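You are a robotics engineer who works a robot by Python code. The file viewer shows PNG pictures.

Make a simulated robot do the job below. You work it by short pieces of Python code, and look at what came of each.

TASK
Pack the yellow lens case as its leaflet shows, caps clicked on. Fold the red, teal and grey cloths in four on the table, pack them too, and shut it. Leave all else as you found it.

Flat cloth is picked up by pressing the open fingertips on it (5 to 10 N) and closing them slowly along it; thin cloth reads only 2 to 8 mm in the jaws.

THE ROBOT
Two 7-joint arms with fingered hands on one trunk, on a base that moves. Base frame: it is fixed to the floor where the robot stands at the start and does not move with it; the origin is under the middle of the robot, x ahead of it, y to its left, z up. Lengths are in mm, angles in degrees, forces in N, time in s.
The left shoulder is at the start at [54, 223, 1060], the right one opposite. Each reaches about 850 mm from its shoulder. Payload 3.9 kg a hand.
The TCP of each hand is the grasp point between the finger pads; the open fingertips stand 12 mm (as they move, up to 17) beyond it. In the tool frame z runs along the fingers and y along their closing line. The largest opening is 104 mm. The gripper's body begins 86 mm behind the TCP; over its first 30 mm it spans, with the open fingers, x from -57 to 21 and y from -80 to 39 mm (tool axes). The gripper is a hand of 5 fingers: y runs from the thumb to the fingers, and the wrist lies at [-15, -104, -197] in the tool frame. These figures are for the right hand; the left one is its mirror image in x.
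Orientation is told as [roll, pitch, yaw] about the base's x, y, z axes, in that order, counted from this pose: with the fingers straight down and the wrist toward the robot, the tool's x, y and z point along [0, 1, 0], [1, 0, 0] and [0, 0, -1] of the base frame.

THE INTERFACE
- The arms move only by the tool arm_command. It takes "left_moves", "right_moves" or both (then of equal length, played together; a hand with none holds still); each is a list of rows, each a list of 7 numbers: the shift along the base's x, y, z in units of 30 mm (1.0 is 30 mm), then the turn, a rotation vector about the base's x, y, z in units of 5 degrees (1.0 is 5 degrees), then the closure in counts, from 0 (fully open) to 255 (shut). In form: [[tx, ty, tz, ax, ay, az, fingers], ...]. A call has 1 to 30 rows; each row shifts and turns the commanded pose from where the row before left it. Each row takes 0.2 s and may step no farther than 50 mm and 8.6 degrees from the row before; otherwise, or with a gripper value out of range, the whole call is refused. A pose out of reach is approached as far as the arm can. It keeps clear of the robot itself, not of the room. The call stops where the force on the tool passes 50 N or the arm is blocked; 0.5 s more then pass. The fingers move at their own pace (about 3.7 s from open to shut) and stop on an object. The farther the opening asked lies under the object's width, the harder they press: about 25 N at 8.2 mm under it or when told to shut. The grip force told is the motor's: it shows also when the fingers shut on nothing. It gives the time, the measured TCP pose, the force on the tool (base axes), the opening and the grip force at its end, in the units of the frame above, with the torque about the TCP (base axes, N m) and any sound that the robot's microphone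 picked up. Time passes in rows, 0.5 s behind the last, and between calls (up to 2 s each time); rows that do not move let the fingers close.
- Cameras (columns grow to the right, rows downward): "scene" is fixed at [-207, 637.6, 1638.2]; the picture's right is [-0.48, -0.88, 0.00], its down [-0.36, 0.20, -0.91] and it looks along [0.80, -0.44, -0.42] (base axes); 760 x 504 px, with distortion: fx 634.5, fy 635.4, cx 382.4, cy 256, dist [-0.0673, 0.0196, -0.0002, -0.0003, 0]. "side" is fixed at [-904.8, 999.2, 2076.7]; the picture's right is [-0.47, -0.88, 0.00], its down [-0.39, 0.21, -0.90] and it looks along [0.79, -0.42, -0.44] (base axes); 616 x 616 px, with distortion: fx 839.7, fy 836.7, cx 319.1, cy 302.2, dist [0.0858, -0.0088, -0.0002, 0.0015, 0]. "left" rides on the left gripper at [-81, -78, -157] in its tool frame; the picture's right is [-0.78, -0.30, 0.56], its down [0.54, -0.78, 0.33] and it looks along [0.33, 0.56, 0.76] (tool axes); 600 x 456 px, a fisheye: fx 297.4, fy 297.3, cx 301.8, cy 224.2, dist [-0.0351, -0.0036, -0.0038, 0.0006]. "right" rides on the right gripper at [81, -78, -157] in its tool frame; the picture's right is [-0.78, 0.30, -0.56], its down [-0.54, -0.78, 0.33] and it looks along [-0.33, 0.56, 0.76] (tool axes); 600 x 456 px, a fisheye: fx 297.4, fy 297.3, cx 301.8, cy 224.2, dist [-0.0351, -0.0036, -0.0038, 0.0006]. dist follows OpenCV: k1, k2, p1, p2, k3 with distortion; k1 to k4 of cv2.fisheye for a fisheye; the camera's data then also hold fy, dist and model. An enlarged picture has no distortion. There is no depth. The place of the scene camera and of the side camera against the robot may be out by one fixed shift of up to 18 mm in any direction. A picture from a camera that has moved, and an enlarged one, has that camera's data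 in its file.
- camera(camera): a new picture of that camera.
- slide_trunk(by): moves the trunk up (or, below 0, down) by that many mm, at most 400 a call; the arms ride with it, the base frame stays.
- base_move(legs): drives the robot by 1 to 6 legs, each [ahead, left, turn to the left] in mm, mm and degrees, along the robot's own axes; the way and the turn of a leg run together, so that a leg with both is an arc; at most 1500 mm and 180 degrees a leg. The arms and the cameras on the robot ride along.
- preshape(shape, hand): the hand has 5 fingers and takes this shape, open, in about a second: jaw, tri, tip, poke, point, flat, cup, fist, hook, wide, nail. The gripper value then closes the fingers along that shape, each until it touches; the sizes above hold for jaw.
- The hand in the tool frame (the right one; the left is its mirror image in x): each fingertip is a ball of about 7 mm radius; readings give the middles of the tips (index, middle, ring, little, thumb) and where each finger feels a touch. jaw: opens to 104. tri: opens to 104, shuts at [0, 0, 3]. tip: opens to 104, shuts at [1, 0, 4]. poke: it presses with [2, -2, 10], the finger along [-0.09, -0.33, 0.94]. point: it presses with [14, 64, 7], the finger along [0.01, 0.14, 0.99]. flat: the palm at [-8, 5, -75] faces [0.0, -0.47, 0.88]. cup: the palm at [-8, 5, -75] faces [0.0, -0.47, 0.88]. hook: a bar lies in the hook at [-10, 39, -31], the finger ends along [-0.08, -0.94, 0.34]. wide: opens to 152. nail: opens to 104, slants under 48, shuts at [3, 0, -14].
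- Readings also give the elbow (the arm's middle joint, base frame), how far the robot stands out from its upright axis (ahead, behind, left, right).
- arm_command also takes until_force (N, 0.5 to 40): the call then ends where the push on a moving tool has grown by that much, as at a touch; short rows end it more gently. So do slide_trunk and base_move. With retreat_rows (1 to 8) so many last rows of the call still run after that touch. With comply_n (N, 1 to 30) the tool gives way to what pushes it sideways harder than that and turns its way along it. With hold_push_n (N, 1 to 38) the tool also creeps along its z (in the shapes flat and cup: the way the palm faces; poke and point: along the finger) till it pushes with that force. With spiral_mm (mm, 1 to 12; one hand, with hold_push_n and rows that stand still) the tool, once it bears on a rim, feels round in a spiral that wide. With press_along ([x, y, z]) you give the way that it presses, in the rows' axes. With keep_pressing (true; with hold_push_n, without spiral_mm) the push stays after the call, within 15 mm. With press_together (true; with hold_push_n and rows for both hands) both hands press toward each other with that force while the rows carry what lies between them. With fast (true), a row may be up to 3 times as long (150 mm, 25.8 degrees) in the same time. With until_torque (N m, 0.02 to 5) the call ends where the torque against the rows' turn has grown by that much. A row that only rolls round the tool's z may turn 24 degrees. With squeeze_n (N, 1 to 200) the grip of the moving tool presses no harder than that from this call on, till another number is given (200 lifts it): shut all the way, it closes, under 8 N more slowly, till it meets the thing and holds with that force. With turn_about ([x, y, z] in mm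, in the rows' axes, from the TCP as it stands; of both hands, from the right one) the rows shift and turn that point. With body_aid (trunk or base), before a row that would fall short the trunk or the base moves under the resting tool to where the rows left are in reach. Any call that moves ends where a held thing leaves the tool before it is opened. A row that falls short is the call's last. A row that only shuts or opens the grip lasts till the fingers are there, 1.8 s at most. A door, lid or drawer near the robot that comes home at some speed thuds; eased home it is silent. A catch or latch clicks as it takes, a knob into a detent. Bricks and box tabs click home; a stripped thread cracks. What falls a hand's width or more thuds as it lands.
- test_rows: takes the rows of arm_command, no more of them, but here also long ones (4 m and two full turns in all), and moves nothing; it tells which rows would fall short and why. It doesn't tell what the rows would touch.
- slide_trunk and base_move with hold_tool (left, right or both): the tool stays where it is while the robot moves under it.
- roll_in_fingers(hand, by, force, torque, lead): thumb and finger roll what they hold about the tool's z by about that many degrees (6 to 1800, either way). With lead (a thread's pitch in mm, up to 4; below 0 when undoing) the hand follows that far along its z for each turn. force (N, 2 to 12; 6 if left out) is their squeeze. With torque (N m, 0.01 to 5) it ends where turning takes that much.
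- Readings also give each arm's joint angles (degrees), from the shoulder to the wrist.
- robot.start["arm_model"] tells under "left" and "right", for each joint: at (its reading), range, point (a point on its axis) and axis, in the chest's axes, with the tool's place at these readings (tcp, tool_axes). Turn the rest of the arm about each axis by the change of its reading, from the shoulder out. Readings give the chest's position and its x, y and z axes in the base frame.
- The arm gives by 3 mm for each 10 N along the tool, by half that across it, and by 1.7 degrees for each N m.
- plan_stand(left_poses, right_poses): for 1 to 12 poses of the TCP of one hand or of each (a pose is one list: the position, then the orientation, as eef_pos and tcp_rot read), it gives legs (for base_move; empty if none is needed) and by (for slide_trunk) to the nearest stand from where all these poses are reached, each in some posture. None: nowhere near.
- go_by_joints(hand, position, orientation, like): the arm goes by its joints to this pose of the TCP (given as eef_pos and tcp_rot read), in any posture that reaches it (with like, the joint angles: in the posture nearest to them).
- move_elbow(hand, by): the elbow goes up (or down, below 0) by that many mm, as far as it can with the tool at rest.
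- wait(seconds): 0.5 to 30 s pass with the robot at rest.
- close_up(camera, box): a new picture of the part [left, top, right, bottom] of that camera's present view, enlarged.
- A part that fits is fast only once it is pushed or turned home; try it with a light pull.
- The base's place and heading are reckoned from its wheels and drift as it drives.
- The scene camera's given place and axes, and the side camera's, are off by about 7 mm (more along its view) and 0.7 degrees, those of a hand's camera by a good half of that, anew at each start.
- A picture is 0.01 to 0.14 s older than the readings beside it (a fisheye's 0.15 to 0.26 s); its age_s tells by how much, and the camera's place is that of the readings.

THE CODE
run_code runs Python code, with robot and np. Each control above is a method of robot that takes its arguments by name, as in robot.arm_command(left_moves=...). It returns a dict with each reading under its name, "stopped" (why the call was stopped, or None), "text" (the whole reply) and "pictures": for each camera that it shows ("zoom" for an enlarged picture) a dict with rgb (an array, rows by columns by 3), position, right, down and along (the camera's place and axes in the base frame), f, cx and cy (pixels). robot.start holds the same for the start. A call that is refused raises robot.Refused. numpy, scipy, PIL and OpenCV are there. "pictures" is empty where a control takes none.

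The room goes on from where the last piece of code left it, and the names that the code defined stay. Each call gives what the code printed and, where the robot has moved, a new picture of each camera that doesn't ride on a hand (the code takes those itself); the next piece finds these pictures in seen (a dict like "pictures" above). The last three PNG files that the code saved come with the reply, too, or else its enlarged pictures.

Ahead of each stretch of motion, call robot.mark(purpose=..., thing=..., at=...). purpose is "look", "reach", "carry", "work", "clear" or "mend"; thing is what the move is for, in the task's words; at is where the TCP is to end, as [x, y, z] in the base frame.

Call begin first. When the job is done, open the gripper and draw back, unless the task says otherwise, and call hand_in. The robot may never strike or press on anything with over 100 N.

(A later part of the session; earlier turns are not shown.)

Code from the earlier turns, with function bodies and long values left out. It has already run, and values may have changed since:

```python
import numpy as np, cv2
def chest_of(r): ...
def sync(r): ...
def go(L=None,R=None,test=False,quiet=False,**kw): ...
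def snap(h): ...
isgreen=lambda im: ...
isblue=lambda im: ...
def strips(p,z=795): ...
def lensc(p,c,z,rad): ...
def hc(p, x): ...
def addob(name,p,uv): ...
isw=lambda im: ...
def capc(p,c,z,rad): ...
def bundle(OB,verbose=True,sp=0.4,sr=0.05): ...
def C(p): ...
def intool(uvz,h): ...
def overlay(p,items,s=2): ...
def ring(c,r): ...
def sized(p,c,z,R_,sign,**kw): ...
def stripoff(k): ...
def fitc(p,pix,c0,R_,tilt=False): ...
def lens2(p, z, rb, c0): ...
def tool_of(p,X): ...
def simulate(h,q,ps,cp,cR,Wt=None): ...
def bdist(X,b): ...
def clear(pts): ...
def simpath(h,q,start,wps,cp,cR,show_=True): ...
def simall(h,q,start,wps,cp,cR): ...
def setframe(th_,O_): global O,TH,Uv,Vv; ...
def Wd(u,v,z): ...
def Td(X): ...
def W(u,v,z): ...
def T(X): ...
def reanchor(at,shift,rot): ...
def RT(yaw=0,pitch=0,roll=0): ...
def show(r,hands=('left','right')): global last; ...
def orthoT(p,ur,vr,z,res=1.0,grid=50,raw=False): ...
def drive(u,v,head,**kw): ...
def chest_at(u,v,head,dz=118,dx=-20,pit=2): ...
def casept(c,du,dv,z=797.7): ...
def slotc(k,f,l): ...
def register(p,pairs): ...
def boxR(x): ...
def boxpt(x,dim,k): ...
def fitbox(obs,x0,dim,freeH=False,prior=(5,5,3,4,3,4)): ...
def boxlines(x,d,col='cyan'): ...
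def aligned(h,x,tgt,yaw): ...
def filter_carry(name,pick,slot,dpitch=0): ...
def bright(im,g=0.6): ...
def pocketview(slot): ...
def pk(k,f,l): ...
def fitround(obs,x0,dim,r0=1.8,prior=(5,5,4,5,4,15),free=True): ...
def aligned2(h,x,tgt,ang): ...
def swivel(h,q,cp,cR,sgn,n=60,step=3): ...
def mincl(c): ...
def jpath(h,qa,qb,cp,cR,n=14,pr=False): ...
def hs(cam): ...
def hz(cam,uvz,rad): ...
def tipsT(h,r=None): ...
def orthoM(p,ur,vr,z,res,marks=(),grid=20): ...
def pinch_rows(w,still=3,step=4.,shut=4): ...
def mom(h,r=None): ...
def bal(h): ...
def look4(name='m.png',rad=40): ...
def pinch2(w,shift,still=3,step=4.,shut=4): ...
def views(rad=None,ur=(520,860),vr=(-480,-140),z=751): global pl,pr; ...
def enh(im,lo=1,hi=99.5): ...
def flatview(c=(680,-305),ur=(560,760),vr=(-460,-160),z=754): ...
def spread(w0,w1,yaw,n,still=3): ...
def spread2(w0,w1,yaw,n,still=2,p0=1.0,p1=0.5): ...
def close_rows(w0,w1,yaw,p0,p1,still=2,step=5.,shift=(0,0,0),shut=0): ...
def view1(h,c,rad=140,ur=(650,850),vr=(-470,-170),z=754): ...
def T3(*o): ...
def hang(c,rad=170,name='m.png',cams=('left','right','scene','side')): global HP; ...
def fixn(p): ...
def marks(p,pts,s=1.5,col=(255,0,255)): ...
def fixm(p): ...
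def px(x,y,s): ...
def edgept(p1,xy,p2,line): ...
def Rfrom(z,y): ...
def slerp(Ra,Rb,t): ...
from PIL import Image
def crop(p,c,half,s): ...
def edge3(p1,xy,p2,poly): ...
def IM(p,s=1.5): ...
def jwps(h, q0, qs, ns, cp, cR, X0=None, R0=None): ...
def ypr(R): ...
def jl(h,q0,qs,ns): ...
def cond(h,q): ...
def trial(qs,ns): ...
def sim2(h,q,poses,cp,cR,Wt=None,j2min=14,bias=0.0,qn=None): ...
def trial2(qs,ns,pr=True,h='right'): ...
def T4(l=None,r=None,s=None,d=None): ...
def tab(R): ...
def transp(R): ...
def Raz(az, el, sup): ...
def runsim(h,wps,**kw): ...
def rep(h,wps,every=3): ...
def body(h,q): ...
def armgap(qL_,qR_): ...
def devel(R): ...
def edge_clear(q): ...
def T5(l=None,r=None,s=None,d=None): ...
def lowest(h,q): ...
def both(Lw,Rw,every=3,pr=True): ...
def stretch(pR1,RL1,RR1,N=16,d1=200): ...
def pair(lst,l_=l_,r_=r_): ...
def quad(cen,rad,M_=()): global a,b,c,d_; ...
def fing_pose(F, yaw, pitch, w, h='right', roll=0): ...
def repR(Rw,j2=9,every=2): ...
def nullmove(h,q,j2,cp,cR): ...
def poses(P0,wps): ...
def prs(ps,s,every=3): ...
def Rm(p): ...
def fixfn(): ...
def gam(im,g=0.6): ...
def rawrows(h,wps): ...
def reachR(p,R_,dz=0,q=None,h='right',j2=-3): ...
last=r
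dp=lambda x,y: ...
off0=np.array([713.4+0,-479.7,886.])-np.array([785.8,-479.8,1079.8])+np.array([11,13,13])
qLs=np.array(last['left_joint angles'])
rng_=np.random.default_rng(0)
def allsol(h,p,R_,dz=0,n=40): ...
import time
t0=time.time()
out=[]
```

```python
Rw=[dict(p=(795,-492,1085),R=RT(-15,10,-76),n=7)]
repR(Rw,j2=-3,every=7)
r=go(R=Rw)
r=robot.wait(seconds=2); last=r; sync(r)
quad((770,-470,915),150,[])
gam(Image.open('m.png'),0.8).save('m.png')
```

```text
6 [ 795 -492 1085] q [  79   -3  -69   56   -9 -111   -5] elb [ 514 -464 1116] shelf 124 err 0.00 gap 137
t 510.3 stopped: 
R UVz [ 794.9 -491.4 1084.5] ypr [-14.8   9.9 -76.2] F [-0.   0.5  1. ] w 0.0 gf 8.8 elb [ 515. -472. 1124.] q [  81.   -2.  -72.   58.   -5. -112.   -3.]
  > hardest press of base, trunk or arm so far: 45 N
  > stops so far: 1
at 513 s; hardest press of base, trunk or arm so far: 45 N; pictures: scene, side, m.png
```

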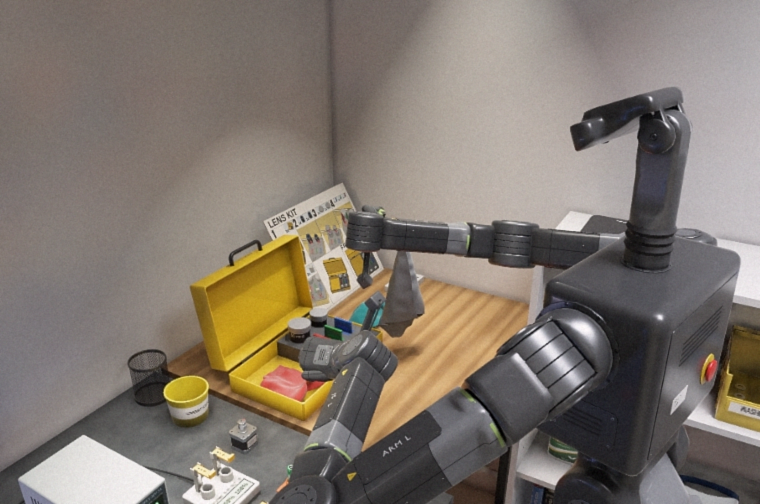

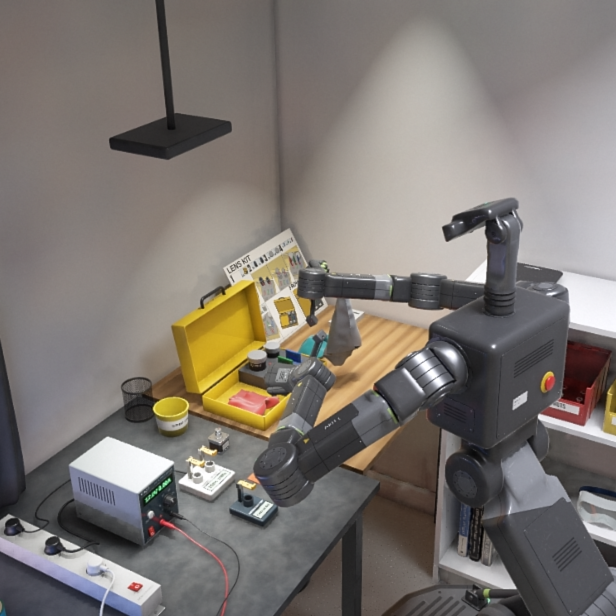

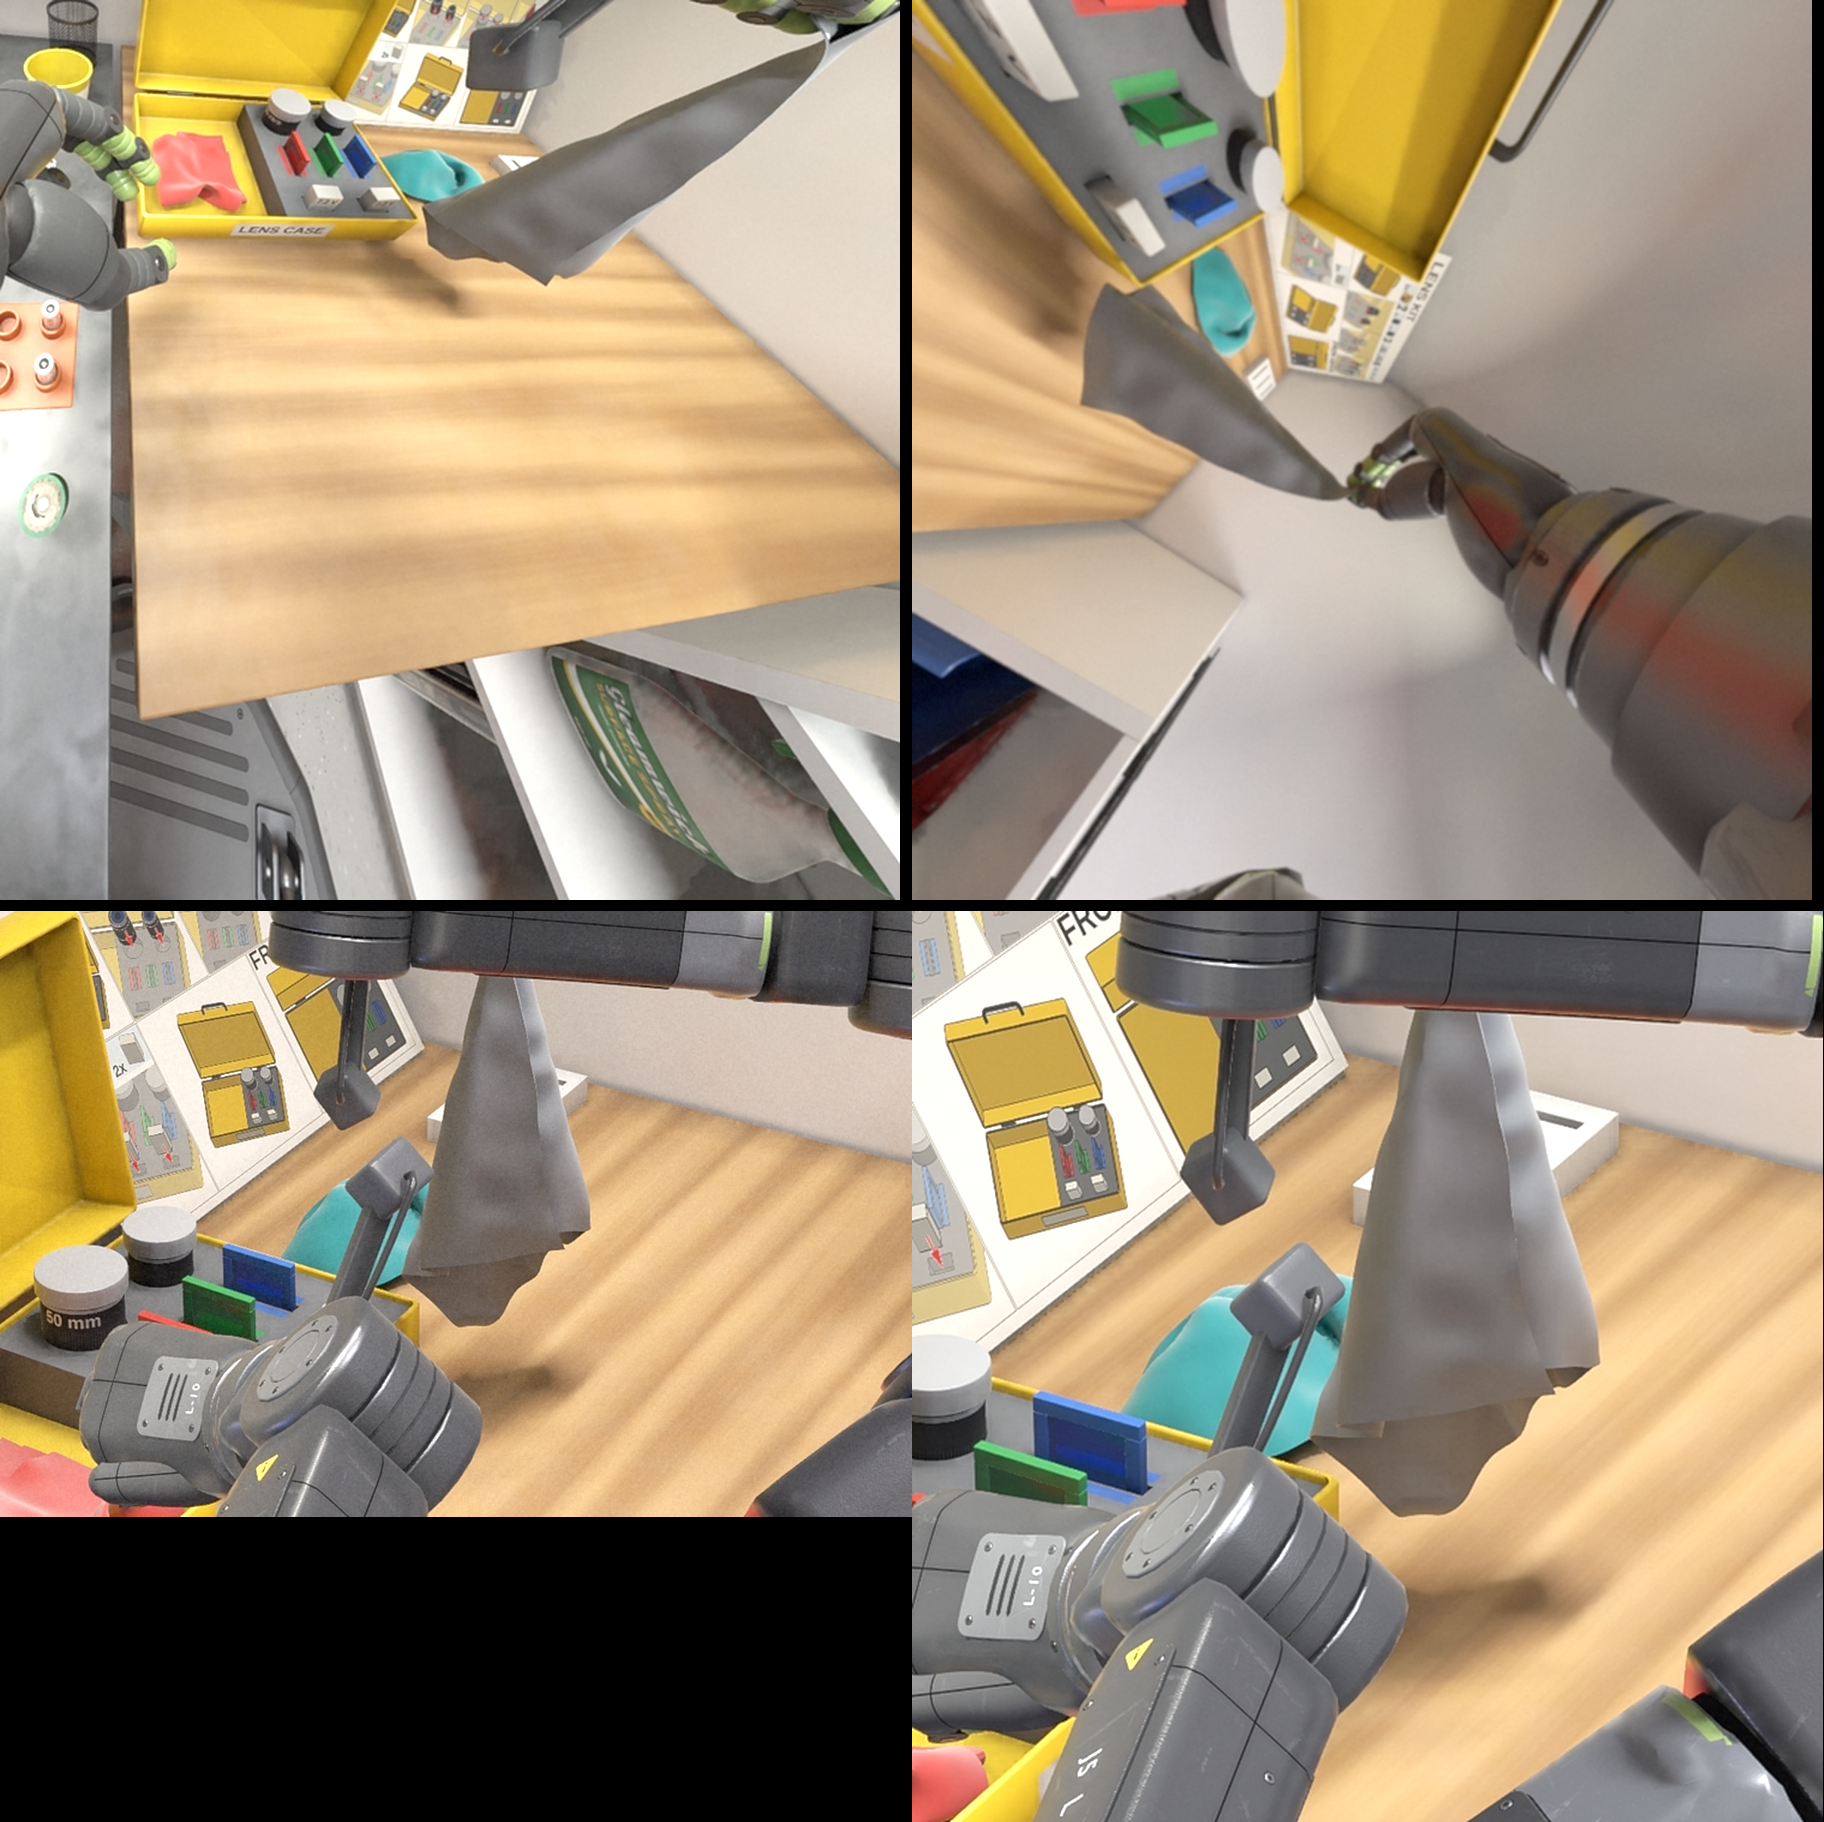

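```python
print('C1',T5(l=(546,285),r=(1081,402),s=(564,1249),d=(1554,1393)))
print('K',T5(l=(428,208),r=(1106,284),s=(421,1269),d=(1337,1426)))
quad((755,-480,885),70,[])
gam(Image.open('m.png'),0.8).save('m.png')
```

```text
C1 (array([ 732.2, -486.7,  879.1]), [0.9, 3.6, 1.6, 1.4])
K (array([ 804.7, -442.2,  867. ]), [6.2, 1.0, 4.0, 2.3])
at 513 s; hardest press of base, trunk or arm so far: 45 N; pictures: m.png
```

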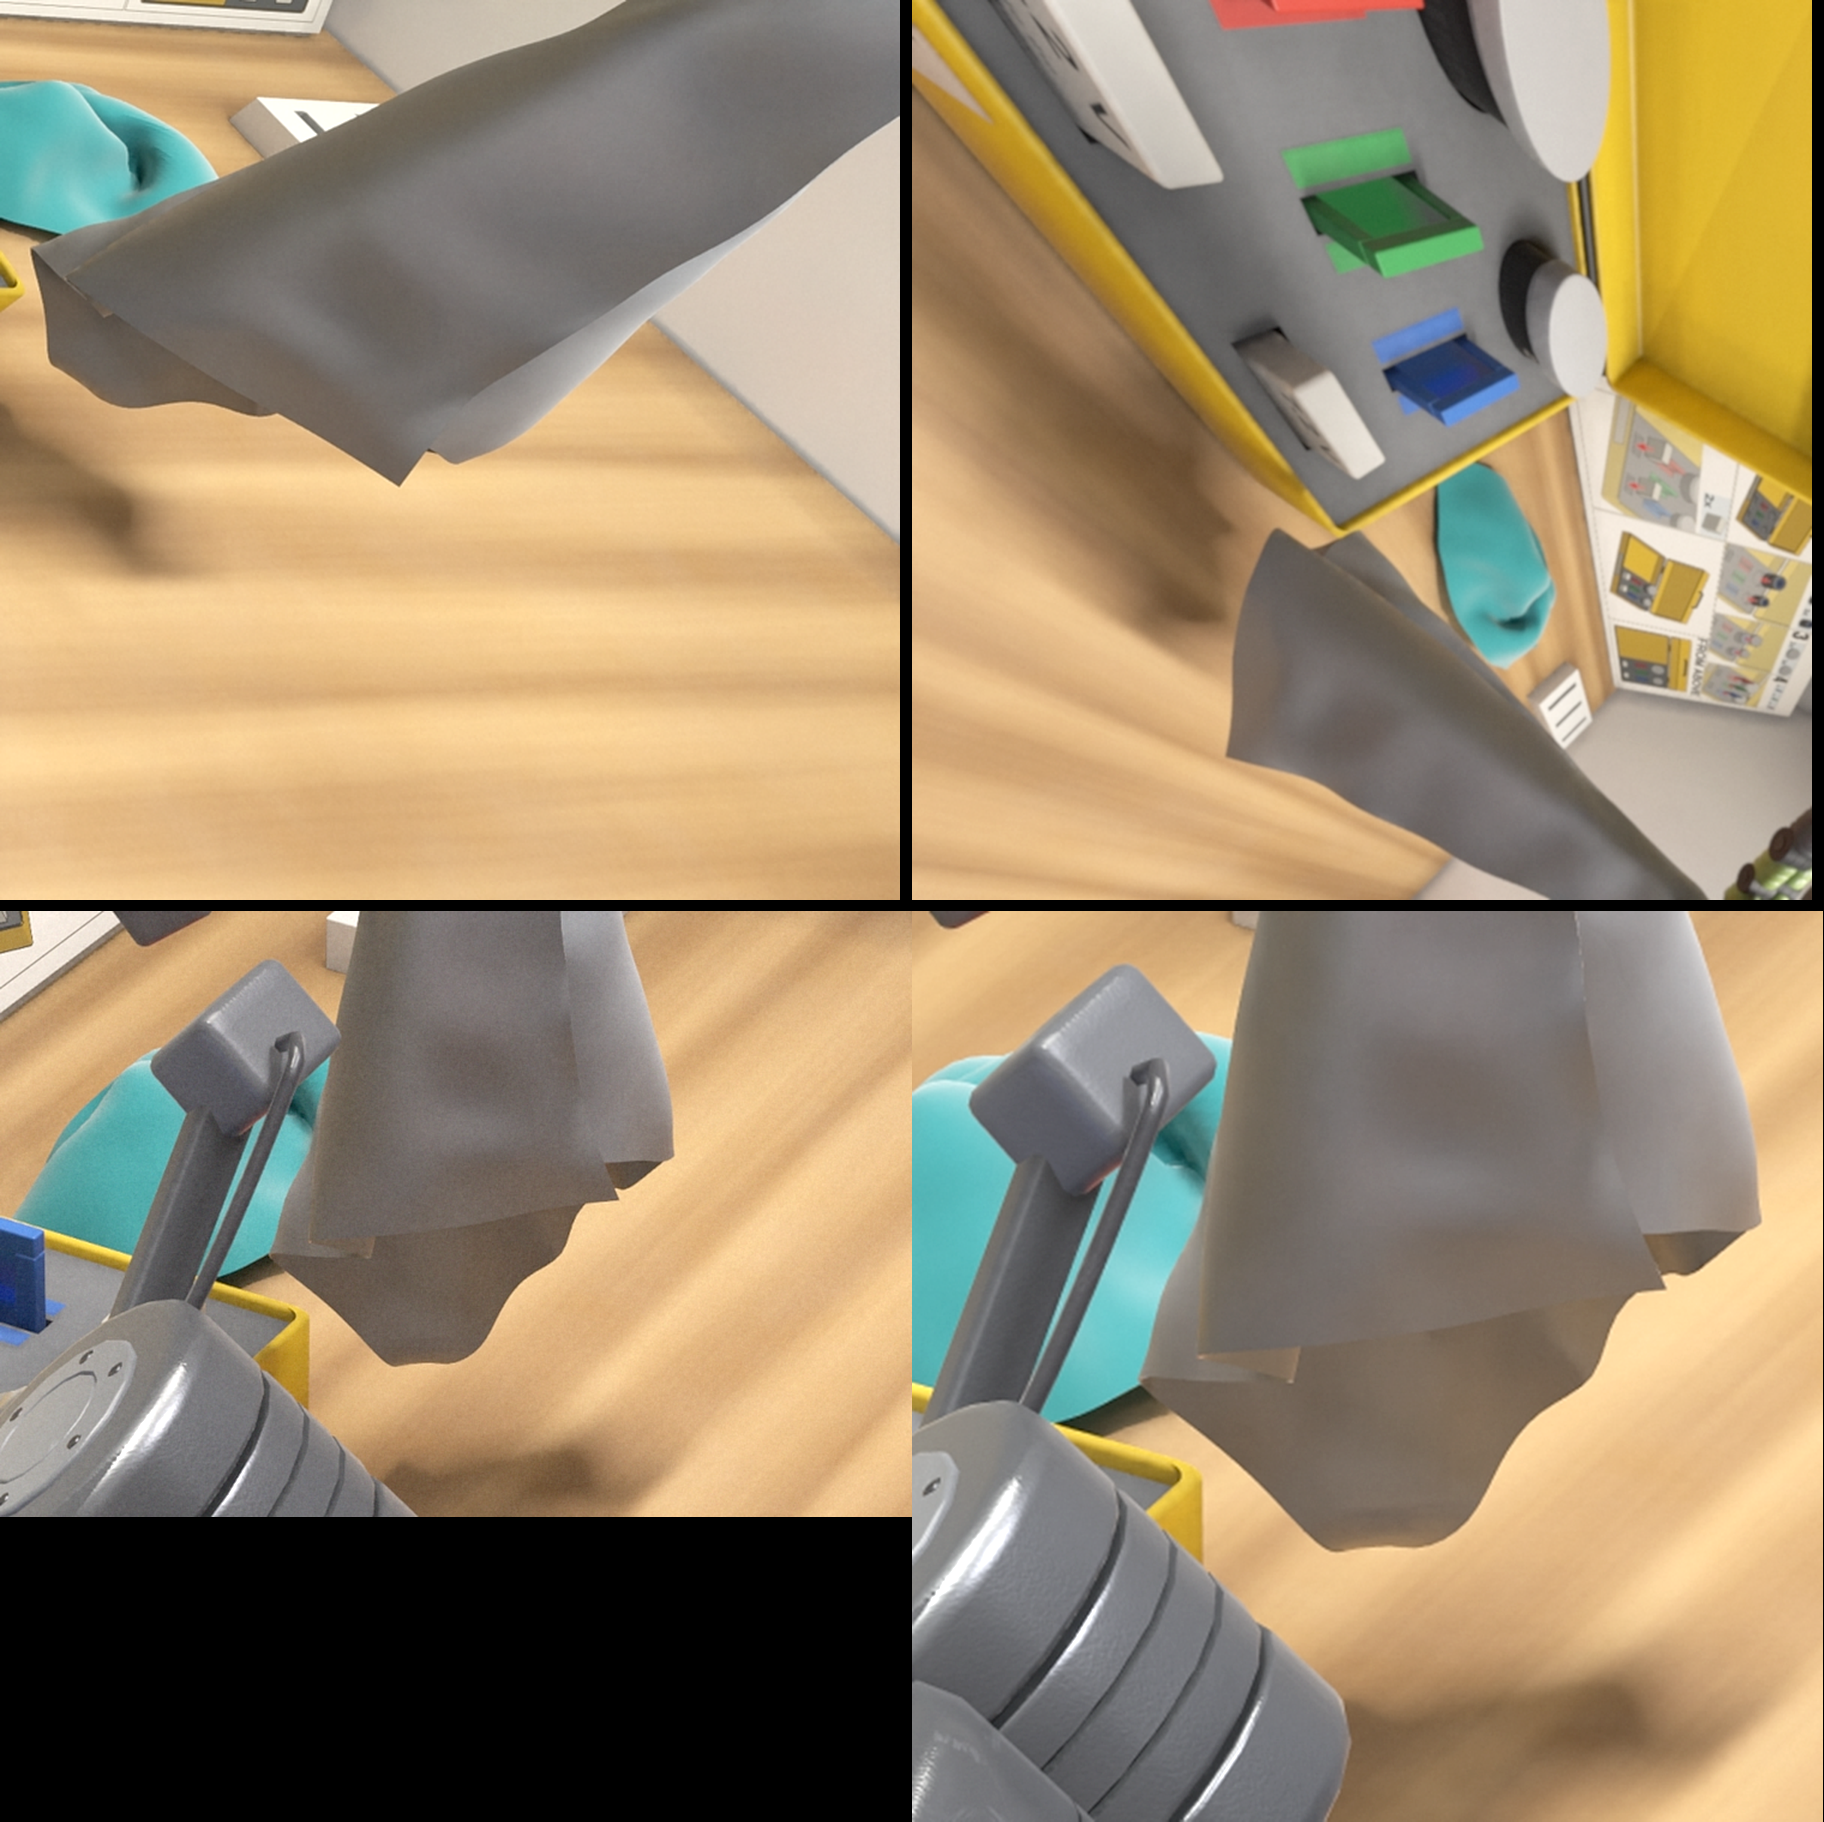

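```python
print({k:last[k] for k in last if 'base' in k or 'trunk' in k})
# poses as they would be relative to the present base if the base stood at (95,-110)
dB=np.array([140,-87,0.])
def rel(p): return tuple(np.array(p,float)+dB)
Rw=[dict(p=rel((640,-350,1050)),R=RT(-16,-5,-55),n=6),dict(p=rel((680,-420,985)),R=RT(-16,-3,-55),n=4),dict(p=rel((720,-480,900)),R=RT(-14,0,-48),n=4),dict(p=rel((735,-505,835)),R=RT(-8,0,-30),n=4),dict(p=rel((725,-515,815)),R=RT(8,-8,5),n=5)]
s=repR(Rw,j2=-3)
qRe=s[-1][0]
for yw in (-15,-30):
    pa,Ra=fing_pose((600,-350,790),yw,8,32,'left'); pb,Rb=fing_pose((545,-350,758),yw,8,32,'left'); pc,Rc=fing_pose((540,-350,758),yw,-50,32,'left')
    Lw=[dict(p=rel(pa),R=Ra),dict(p=rel(pb),R=Rb),dict(p=rel(pc),R=Rc)]
    ps,sl=runsim('left',Lw,j2min=-3)
    for x,y in list(zip(ps,sl))[2::3]+[(ps[-1],sl[-1])]: print((T(x[0])-dB).round(),y[0].round().astype(int),(y[1]-dB).round(),'%.2f'%y[2],armgap(y[0],qRe))
    go(L=Lw,test=True)
```

```text
{'trunk travel left (down, up)': [-297.0, 95.0], 'hardest press of base, trunk or arm so far': '45 N'}
1 [ 790 -473 1073] q [  79   -2  -69   61   -5 -113    5] elb [ 513 -468 1114] shelf 119 err 0.00 gap 121
3 [ 785 -455 1061] q [  77   -2  -67   65   -7 -114   12] elb [ 510 -468 1102] shelf 116 err 0.01 gap 106
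5 [ 780 -437 1050] q [  74   -2  -64   70   -9 -114   18] elb [ 506 -466 1086] shelf 113 err 0.02 gap 91
7 [ 800 -472 1018] q [  72    0  -64   65   -8 -108   19] elb [ 501 -479 1076] shelf 99 err 0.00 gap 111
9 [ 820 -507  985] q [ 71   1 -64  58  -8 -99  20] elb [ 497 -484 1070] shelf 93 err 0.00 gap 138
11 [ 840 -537  942] q [ 69   1 -62  49  -6 -89  21] elb [ 494 -487 1064] shelf 89 err 0.00 gap 169
13 [ 860 -567  900] q [ 70   0 -61  36  -3 -76  22] elb [ 497 -477 1066] shelf 99 err 0.00 gap 204
15 [ 868 -580  868] q [ 68   3 -56  37   2 -67  21] elb [ 489 -496 1056] shelf 79 err 0.00 gap 228
17 [ 875 -592  835] q [ 66   5 -52  33   8 -57  17] elb [ 483 -507 1051] shelf 68 err 0.00 gap 255
19 [ 871 -596  827] q [ 62  13 -44  41  25 -51   4] elb [ 458 -548 1033] shelf 27 err 0.00 gap 286
21 [ 867 -600  819] q [ 61  16 -36  36  48 -46 -19] elb [ 448 -563 1031] shelf 12 err 0.00 gap 326
22 [ 865 -602  815] q [ 63  15 -29  27  61 -47 -35] elb [ 455 -562 1041] shelf 6 err 0.00 gap 326
[ 592. -157.  903.] [ 48  39 -61 118  20 -74  96] [ 411.  236. 1002.] 0.00 (266, 'fing', 'cam')
[ 585. -252.  850.] [ 56  19 -70  97  24 -79  83] [ 445.  119. 1001.] 0.00 (168, 'cam', 'fore')
[ 578. -347.  797.] [ 63  -5 -78  62  31 -76  68] [ 434.  -19. 1027.] 0.00 (56, 'cam', 'fore')
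[ 523. -347.  762.] [ 56  -3 -85  73  18 -79  81] [418.  -5. 993.] 0.00 (72, 'cam', 'fore')
[ 523. -347.  754.] [ 52  -3 -96  77  -7 -81  97] [403.   3. 971.] 0.00 (114, 'cam', 'fore')
[ 522. -348.  746.] [  45   -6 -103   68  -35  -84  110] [368.  -4. 940.] 0.00 (170, 'cam', 'upper')
[ 522. -348.  743.] [  42   -8 -105   61  -43  -85  115] [351. -11. 931.] 0.00 (192, 'cam', 'upper')
19 rows: every row is in reach
left fingertips at the last pose, as now bent (base frame): [[815.0, -35.0, 757.0], [810.0, -18.0, 757.0], [744.0, -22.0, 773.0], [735.0, -12.0, 777.0], [784.0, -35.0, 723.0]]
[ 593. -155.  903.] [ 48  41 -61 118  22 -68  91] [ 409.  248. 1009.] 0.00 (268, 'fing', 'cam')
[ 586. -248.  850.] [ 57  22 -72  98  29 -72  74] [ 449.  138. 1010.] 0.00 (182, 'cam', 'fore')
[ 580. -341.  797.] [ 64  -1 -79  65  37 -69  53] [ 445.    2. 1030.] 0.00 (76, 'cam', 'fore')
[ 524. -341.  762.] [ 57   2 -85  78  22 -70  68] [430.  23. 995.] 0.00 (94, 'cam', 'fore')
[ 524. -342.  754.] [ 50   6 -92  84 -10 -66  86] [410.  51. 962.] 0.00 (136, 'cam', 'upper')
[ 523. -343.  746.] [ 43   5 -99  77 -44 -67 107] [381.  55. 933.] 0.00 (193, 'cam', 'upper')
[ 523. -343.  743.] [  42    3 -101   71  -54  -70  114] [370.  48. 926.] 0.00 (214, 'cam', 'upper')
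19 rows: every row is in reach
left fingertips at the last pose, as now bent (base frame): [[812.0, -35.0, 757.0], [811.0, -17.0, 757.0], [747.0, -4.0, 773.0], [740.0, 8.0, 777.0], [782.0, -27.0, 723.0]]
at 513 s; hardest press of base, trunk or arm so far: 45 N; pictures: scene, side
```

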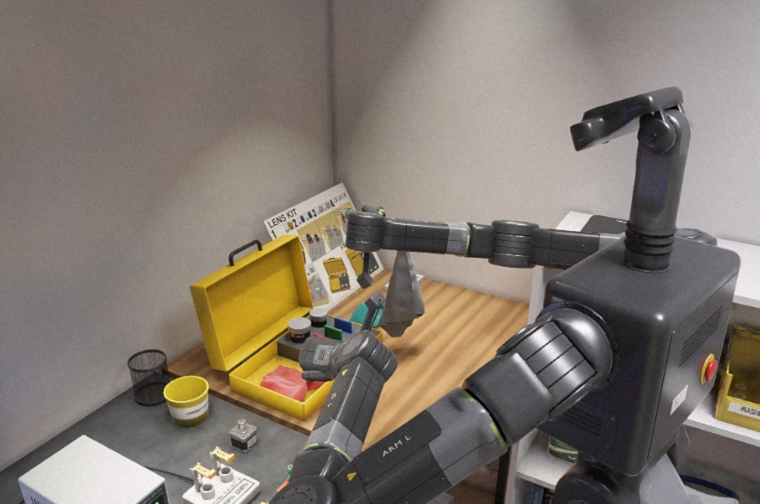

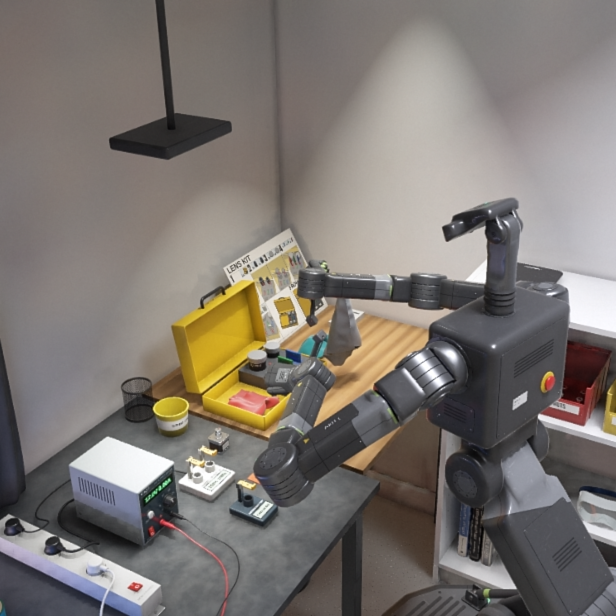

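```python
robot.mark(purpose='mend',thing='grey cloth',at=[float(x) for x in W(700,-490,840)])
r=drive(95,-110,-15)
show(last)
cp,cR=chest_of(last)
Rw=[dict(p=(642,-365,1052),R=RT(-16,-2,-60),n=6),dict(p=(670,-415,985),R=RT(-16,-2,-58),n=4),dict(p=(695,-462,905),R=RT(-14,0,-52),n=4),dict(p=(708,-490,845),R=RT(-12,0,-42),n=4)]
s=repR(Rw,j2=-3)
```

```text
t 515.1 stopped: 
L UVz [602.9 -62.9 955.9] ypr [ 14.8  -4.7 -45.3] F [-0.5  0.5 -0.2] w 29.0 gf 0.0 elb [ 351.  337. 1038.] q [ 36.  59. -48. 131.  17. -60. 112.]
R UVz [ 659.7 -405.8 1083.9] ypr [-14.7   9.9 -76. ] F [0.1 0.4 0.8] w 0.0 gf 8.8 elb [ 379. -386. 1124.] q [  81.   -2.  -72.   58.   -5. -112.   -3.]
  > hardest press of base, trunk or arm so far: 45 N
  > stops so far: 1
base [ 101.6 -112. ] -15.0
t 515.1 stopped: 
L UVz [602.9 -62.9 955.9] ypr [ 14.8  -4.7 -45.3] F [-0.5  0.5 -0.2] w 29.0 gf 0.0 elb [ 351.  337. 1038.] q [ 36.  59. -48. 131.  17. -60. 112.]
R UVz [ 659.7 -405.8 1083.9] ypr [-14.7   9.9 -76. ] F [0.1 0.4 0.8] w 0.0 gf 8.8 elb [ 379. -386. 1124.] q [  81.   -2.  -72.   58.   -5. -112.   -3.]
  > hardest press of base, trunk or arm so far: 45 N
  > stops so far: 1
1 [ 654 -392 1073] q [  79   -2  -70   60   -5 -113    3] elb [ 377 -384 1114] shelf 200 err 0.00 gap 124
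3 [ 648 -379 1063] q [  77   -2  -68   64   -6 -114    9] elb [ 375 -384 1104] shelf 197 err 0.01 gap 111
5 [ 642 -365 1052] q [  74   -2  -66   68   -9 -114   14] elb [ 371 -383 1090] shelf 195 err 0.03 gap 98
7 [ 656 -390 1018] q [  72    0  -66   65   -9 -110   17] elb [ 365 -393 1076] shelf 183 err 0.00 gap 109
9 [ 670 -415  985] q [  70    1  -65   60   -9 -103   19] elb [ 359 -400 1065] shelf 176 err 0.00 gap 127
11 [ 682 -439  945] q [ 68   3 -64  56  -7 -95  21] elb [ 353 -407 1054] shelf 168 err 0.00 gap 150
13 [ 695 -462  905] q [ 66   3 -63  50  -6 -87  22] elb [ 348 -409 1046] shelf 166 err 0.00 gap 172
15 [ 702 -476  875] q [ 64   5 -61  48  -4 -80  24] elb [ 343 -417 1038] shelf 158 err 0.00 gap 194
17 [ 708 -490  845] q [ 63   6 -59  44  -2 -72  25] elb [ 338 -422 1032] shelf 153 err 0.00 gap 218
at 515 s; hardest press of base, trunk or arm so far: 45 N; pictures: scene, side
```

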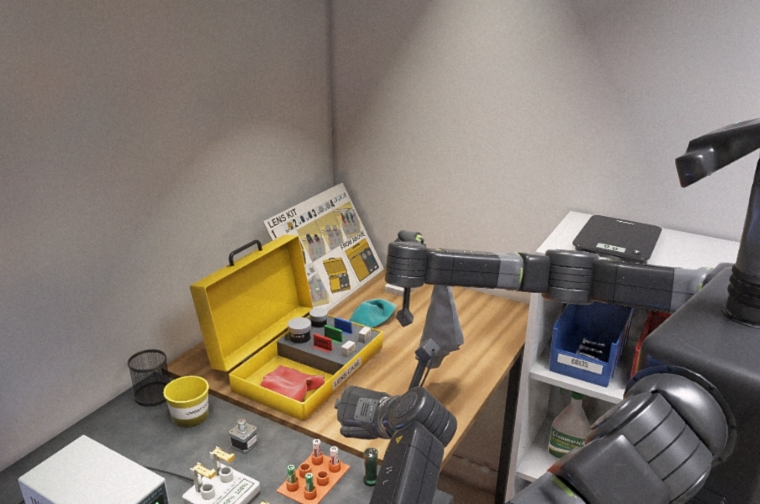

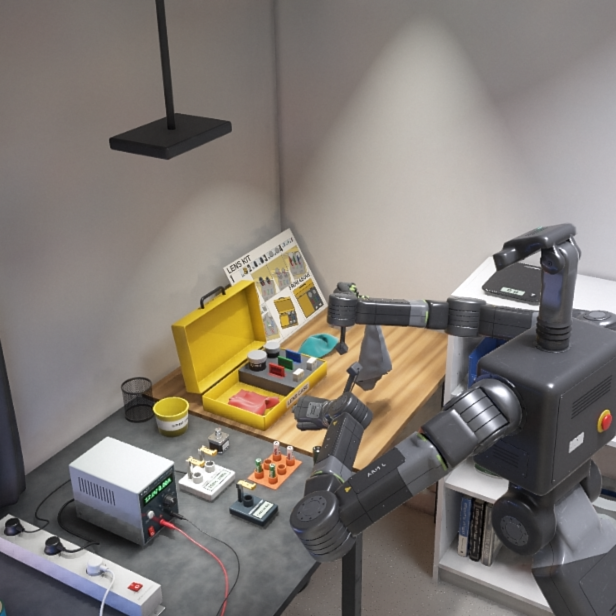

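```python
Rw=[dict(p=(646,-372,1045),R=RT(-14,-2,-60),n=6),dict(p=(672,-418,985),R=RT(-15,-2,-58),n=5),dict(p=(697,-464,905),R=RT(-14,0,-52),n=5)]
r=go(R=Rw)
quad((630,-400,800),150,[])
gam(Image.open('m.png'),0.85).save('m.png')
```

```text
t 522.2 stopped: 
R UVz [ 696.4 -464.   906.1] ypr [-14.2   0.  -51.8] F [-0.   0.5  1. ] w 0.0 gf 8.9 elb [ 348. -411. 1045.] q [ 66.   4. -62.  50.  -6. -87.  22.]
  > hardest press of base, trunk or arm so far: 45 N
  > stops so far: 1
at 522 s; hardest press of base, trunk or arm so far: 45 N; pictures: scene, side, m.png
```

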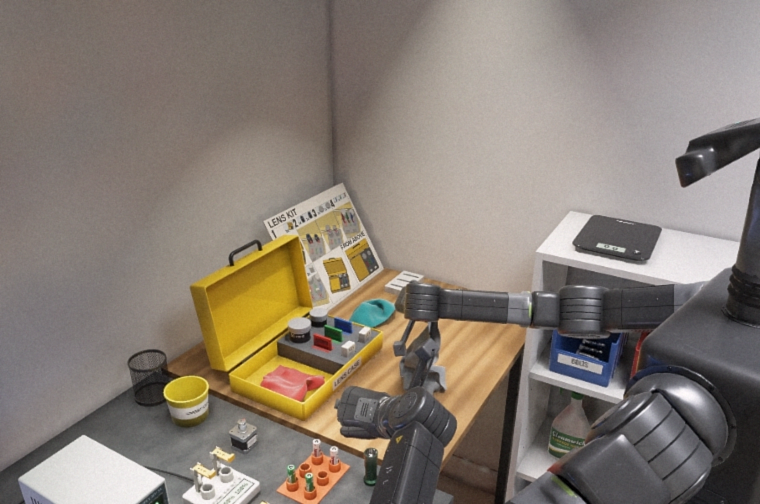

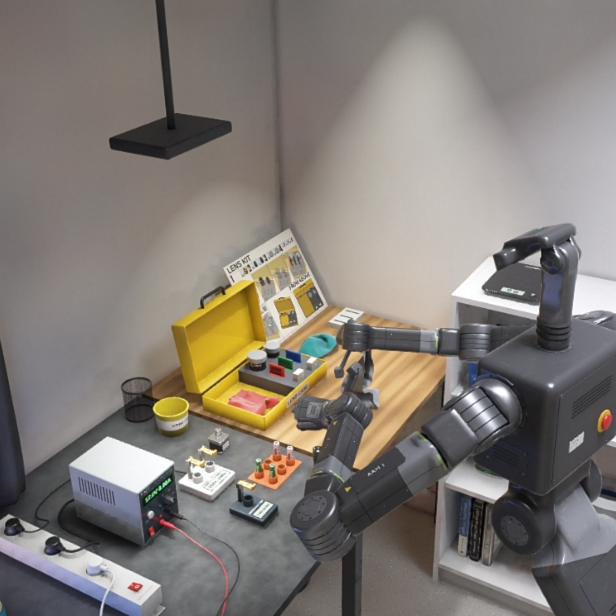

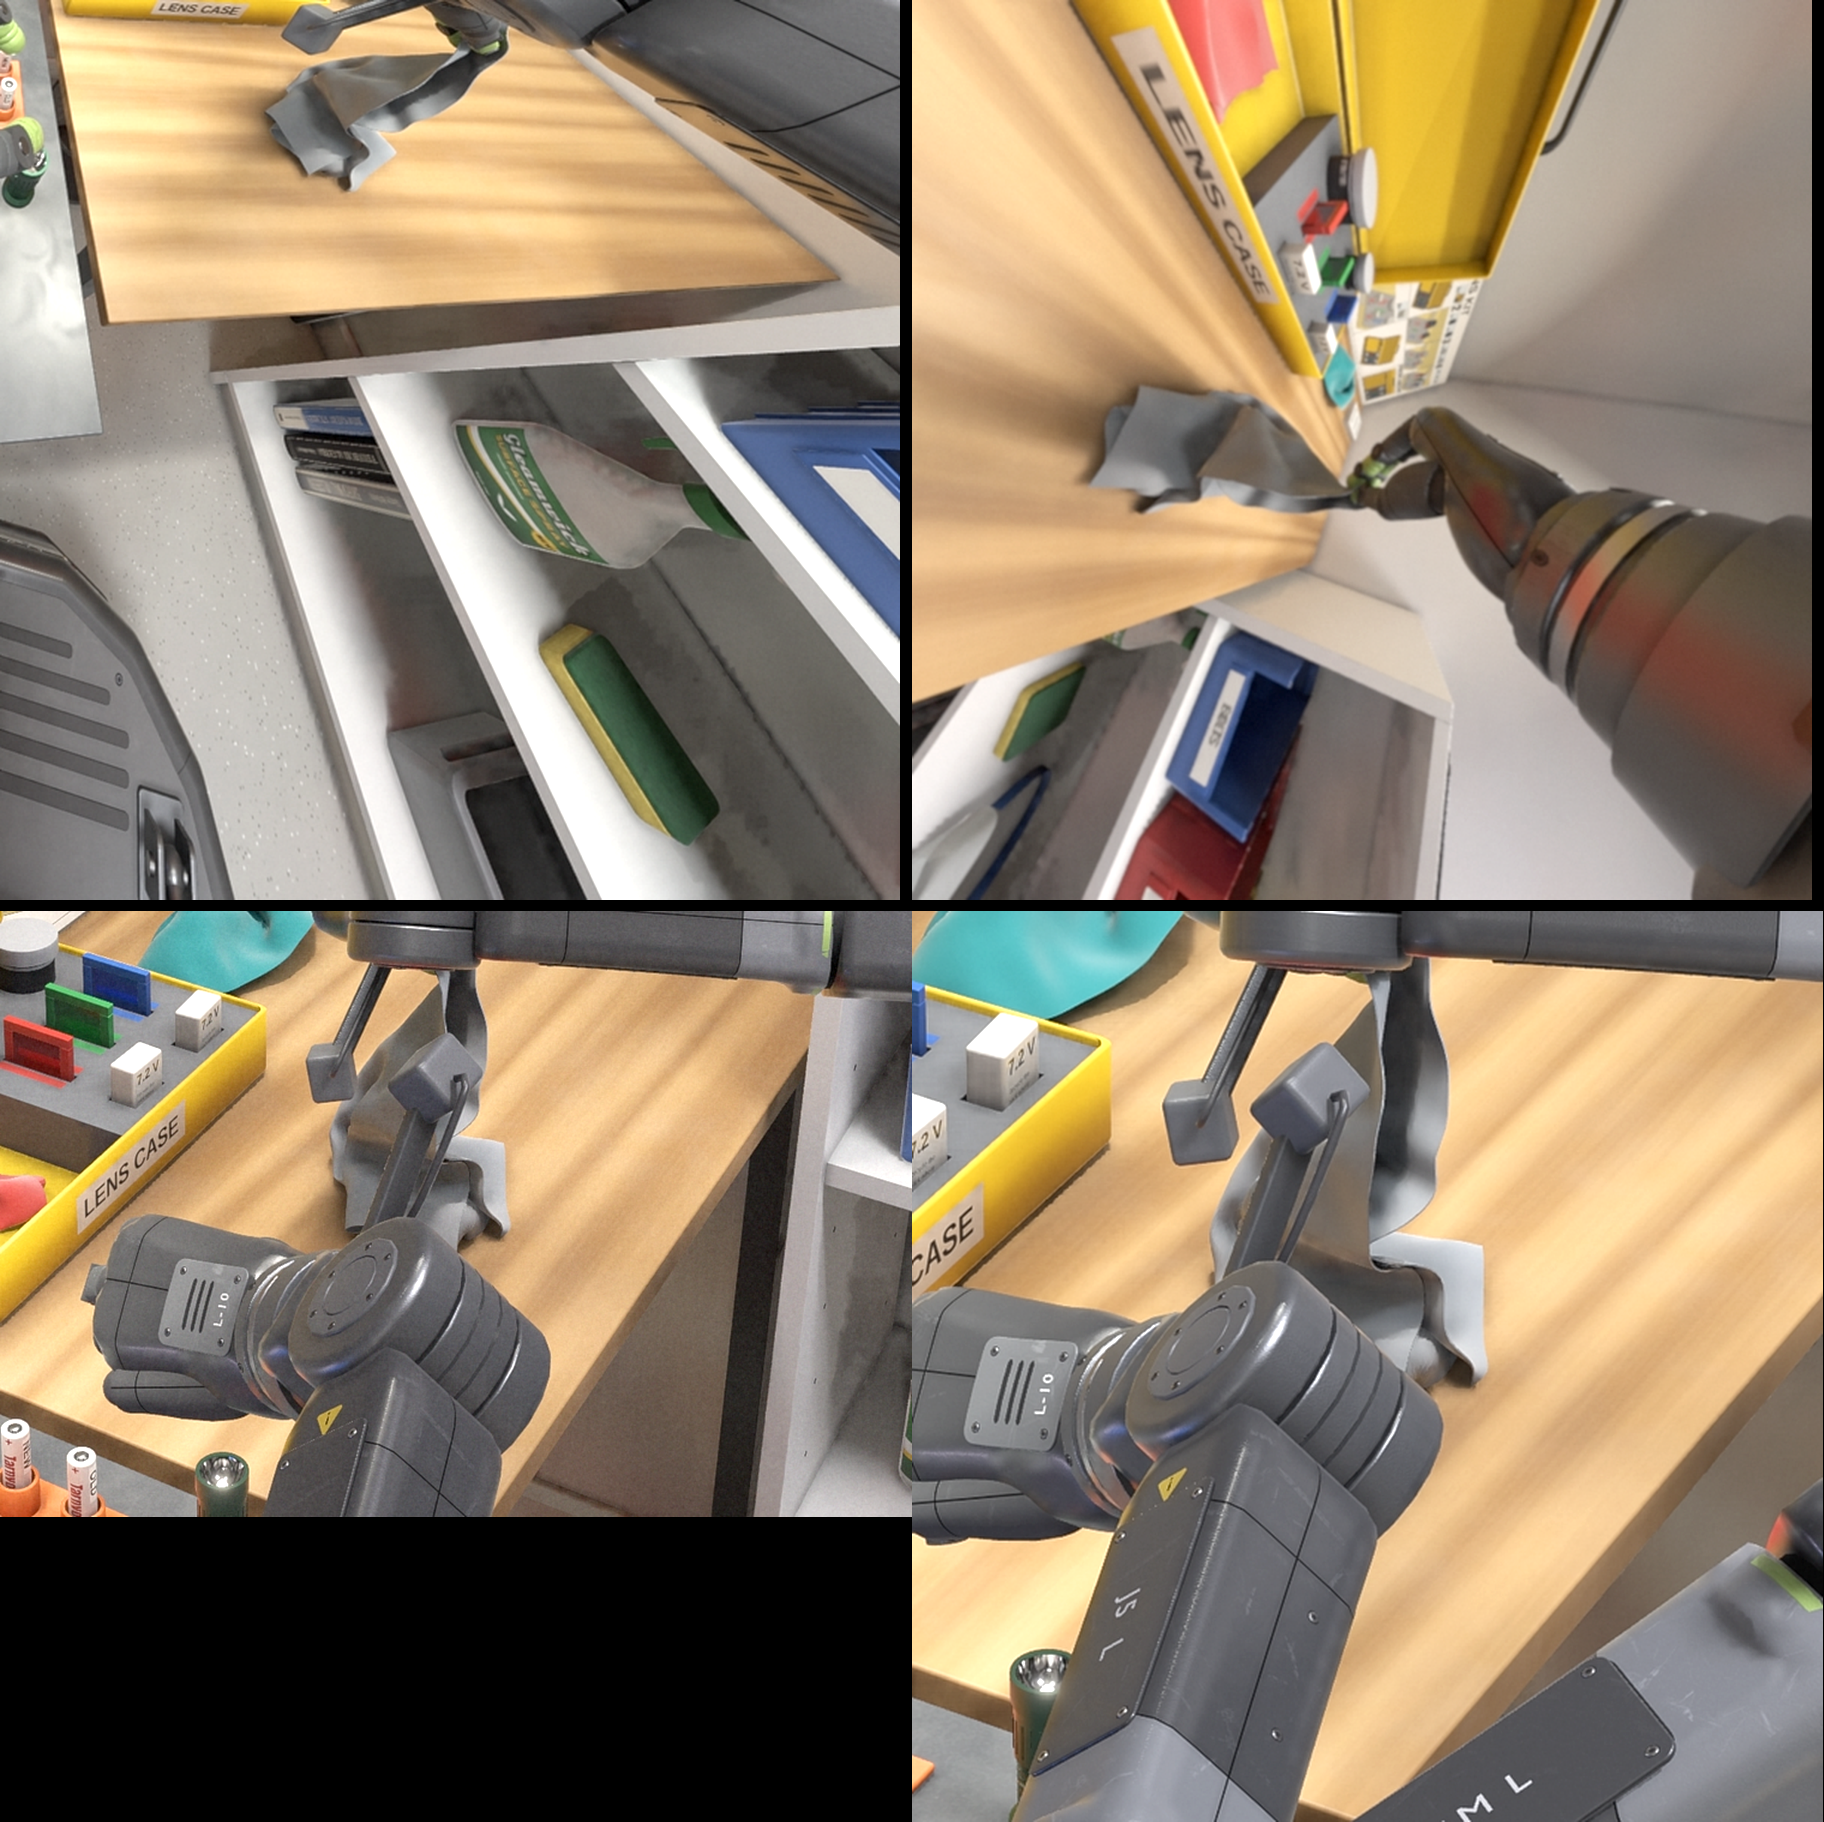

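```python
print('C1',T5(l=(305,176),r=(1090,486)))
print('K',T5(l=(268,112),r=(1140,387)))
quad((645,-375,775),70,[])
gam(Image.open('m.png'),0.85).save('m.png')
```

```text
C1 (array([ 642.2, -389.3,  749.4]), [0.7, 0.7])
K (array([ 708.2, -374.6,  758.8]), [2.1, 2.1])
at 522 s; hardest press of base, trunk or arm so far: 45 N; pictures: m.png
```

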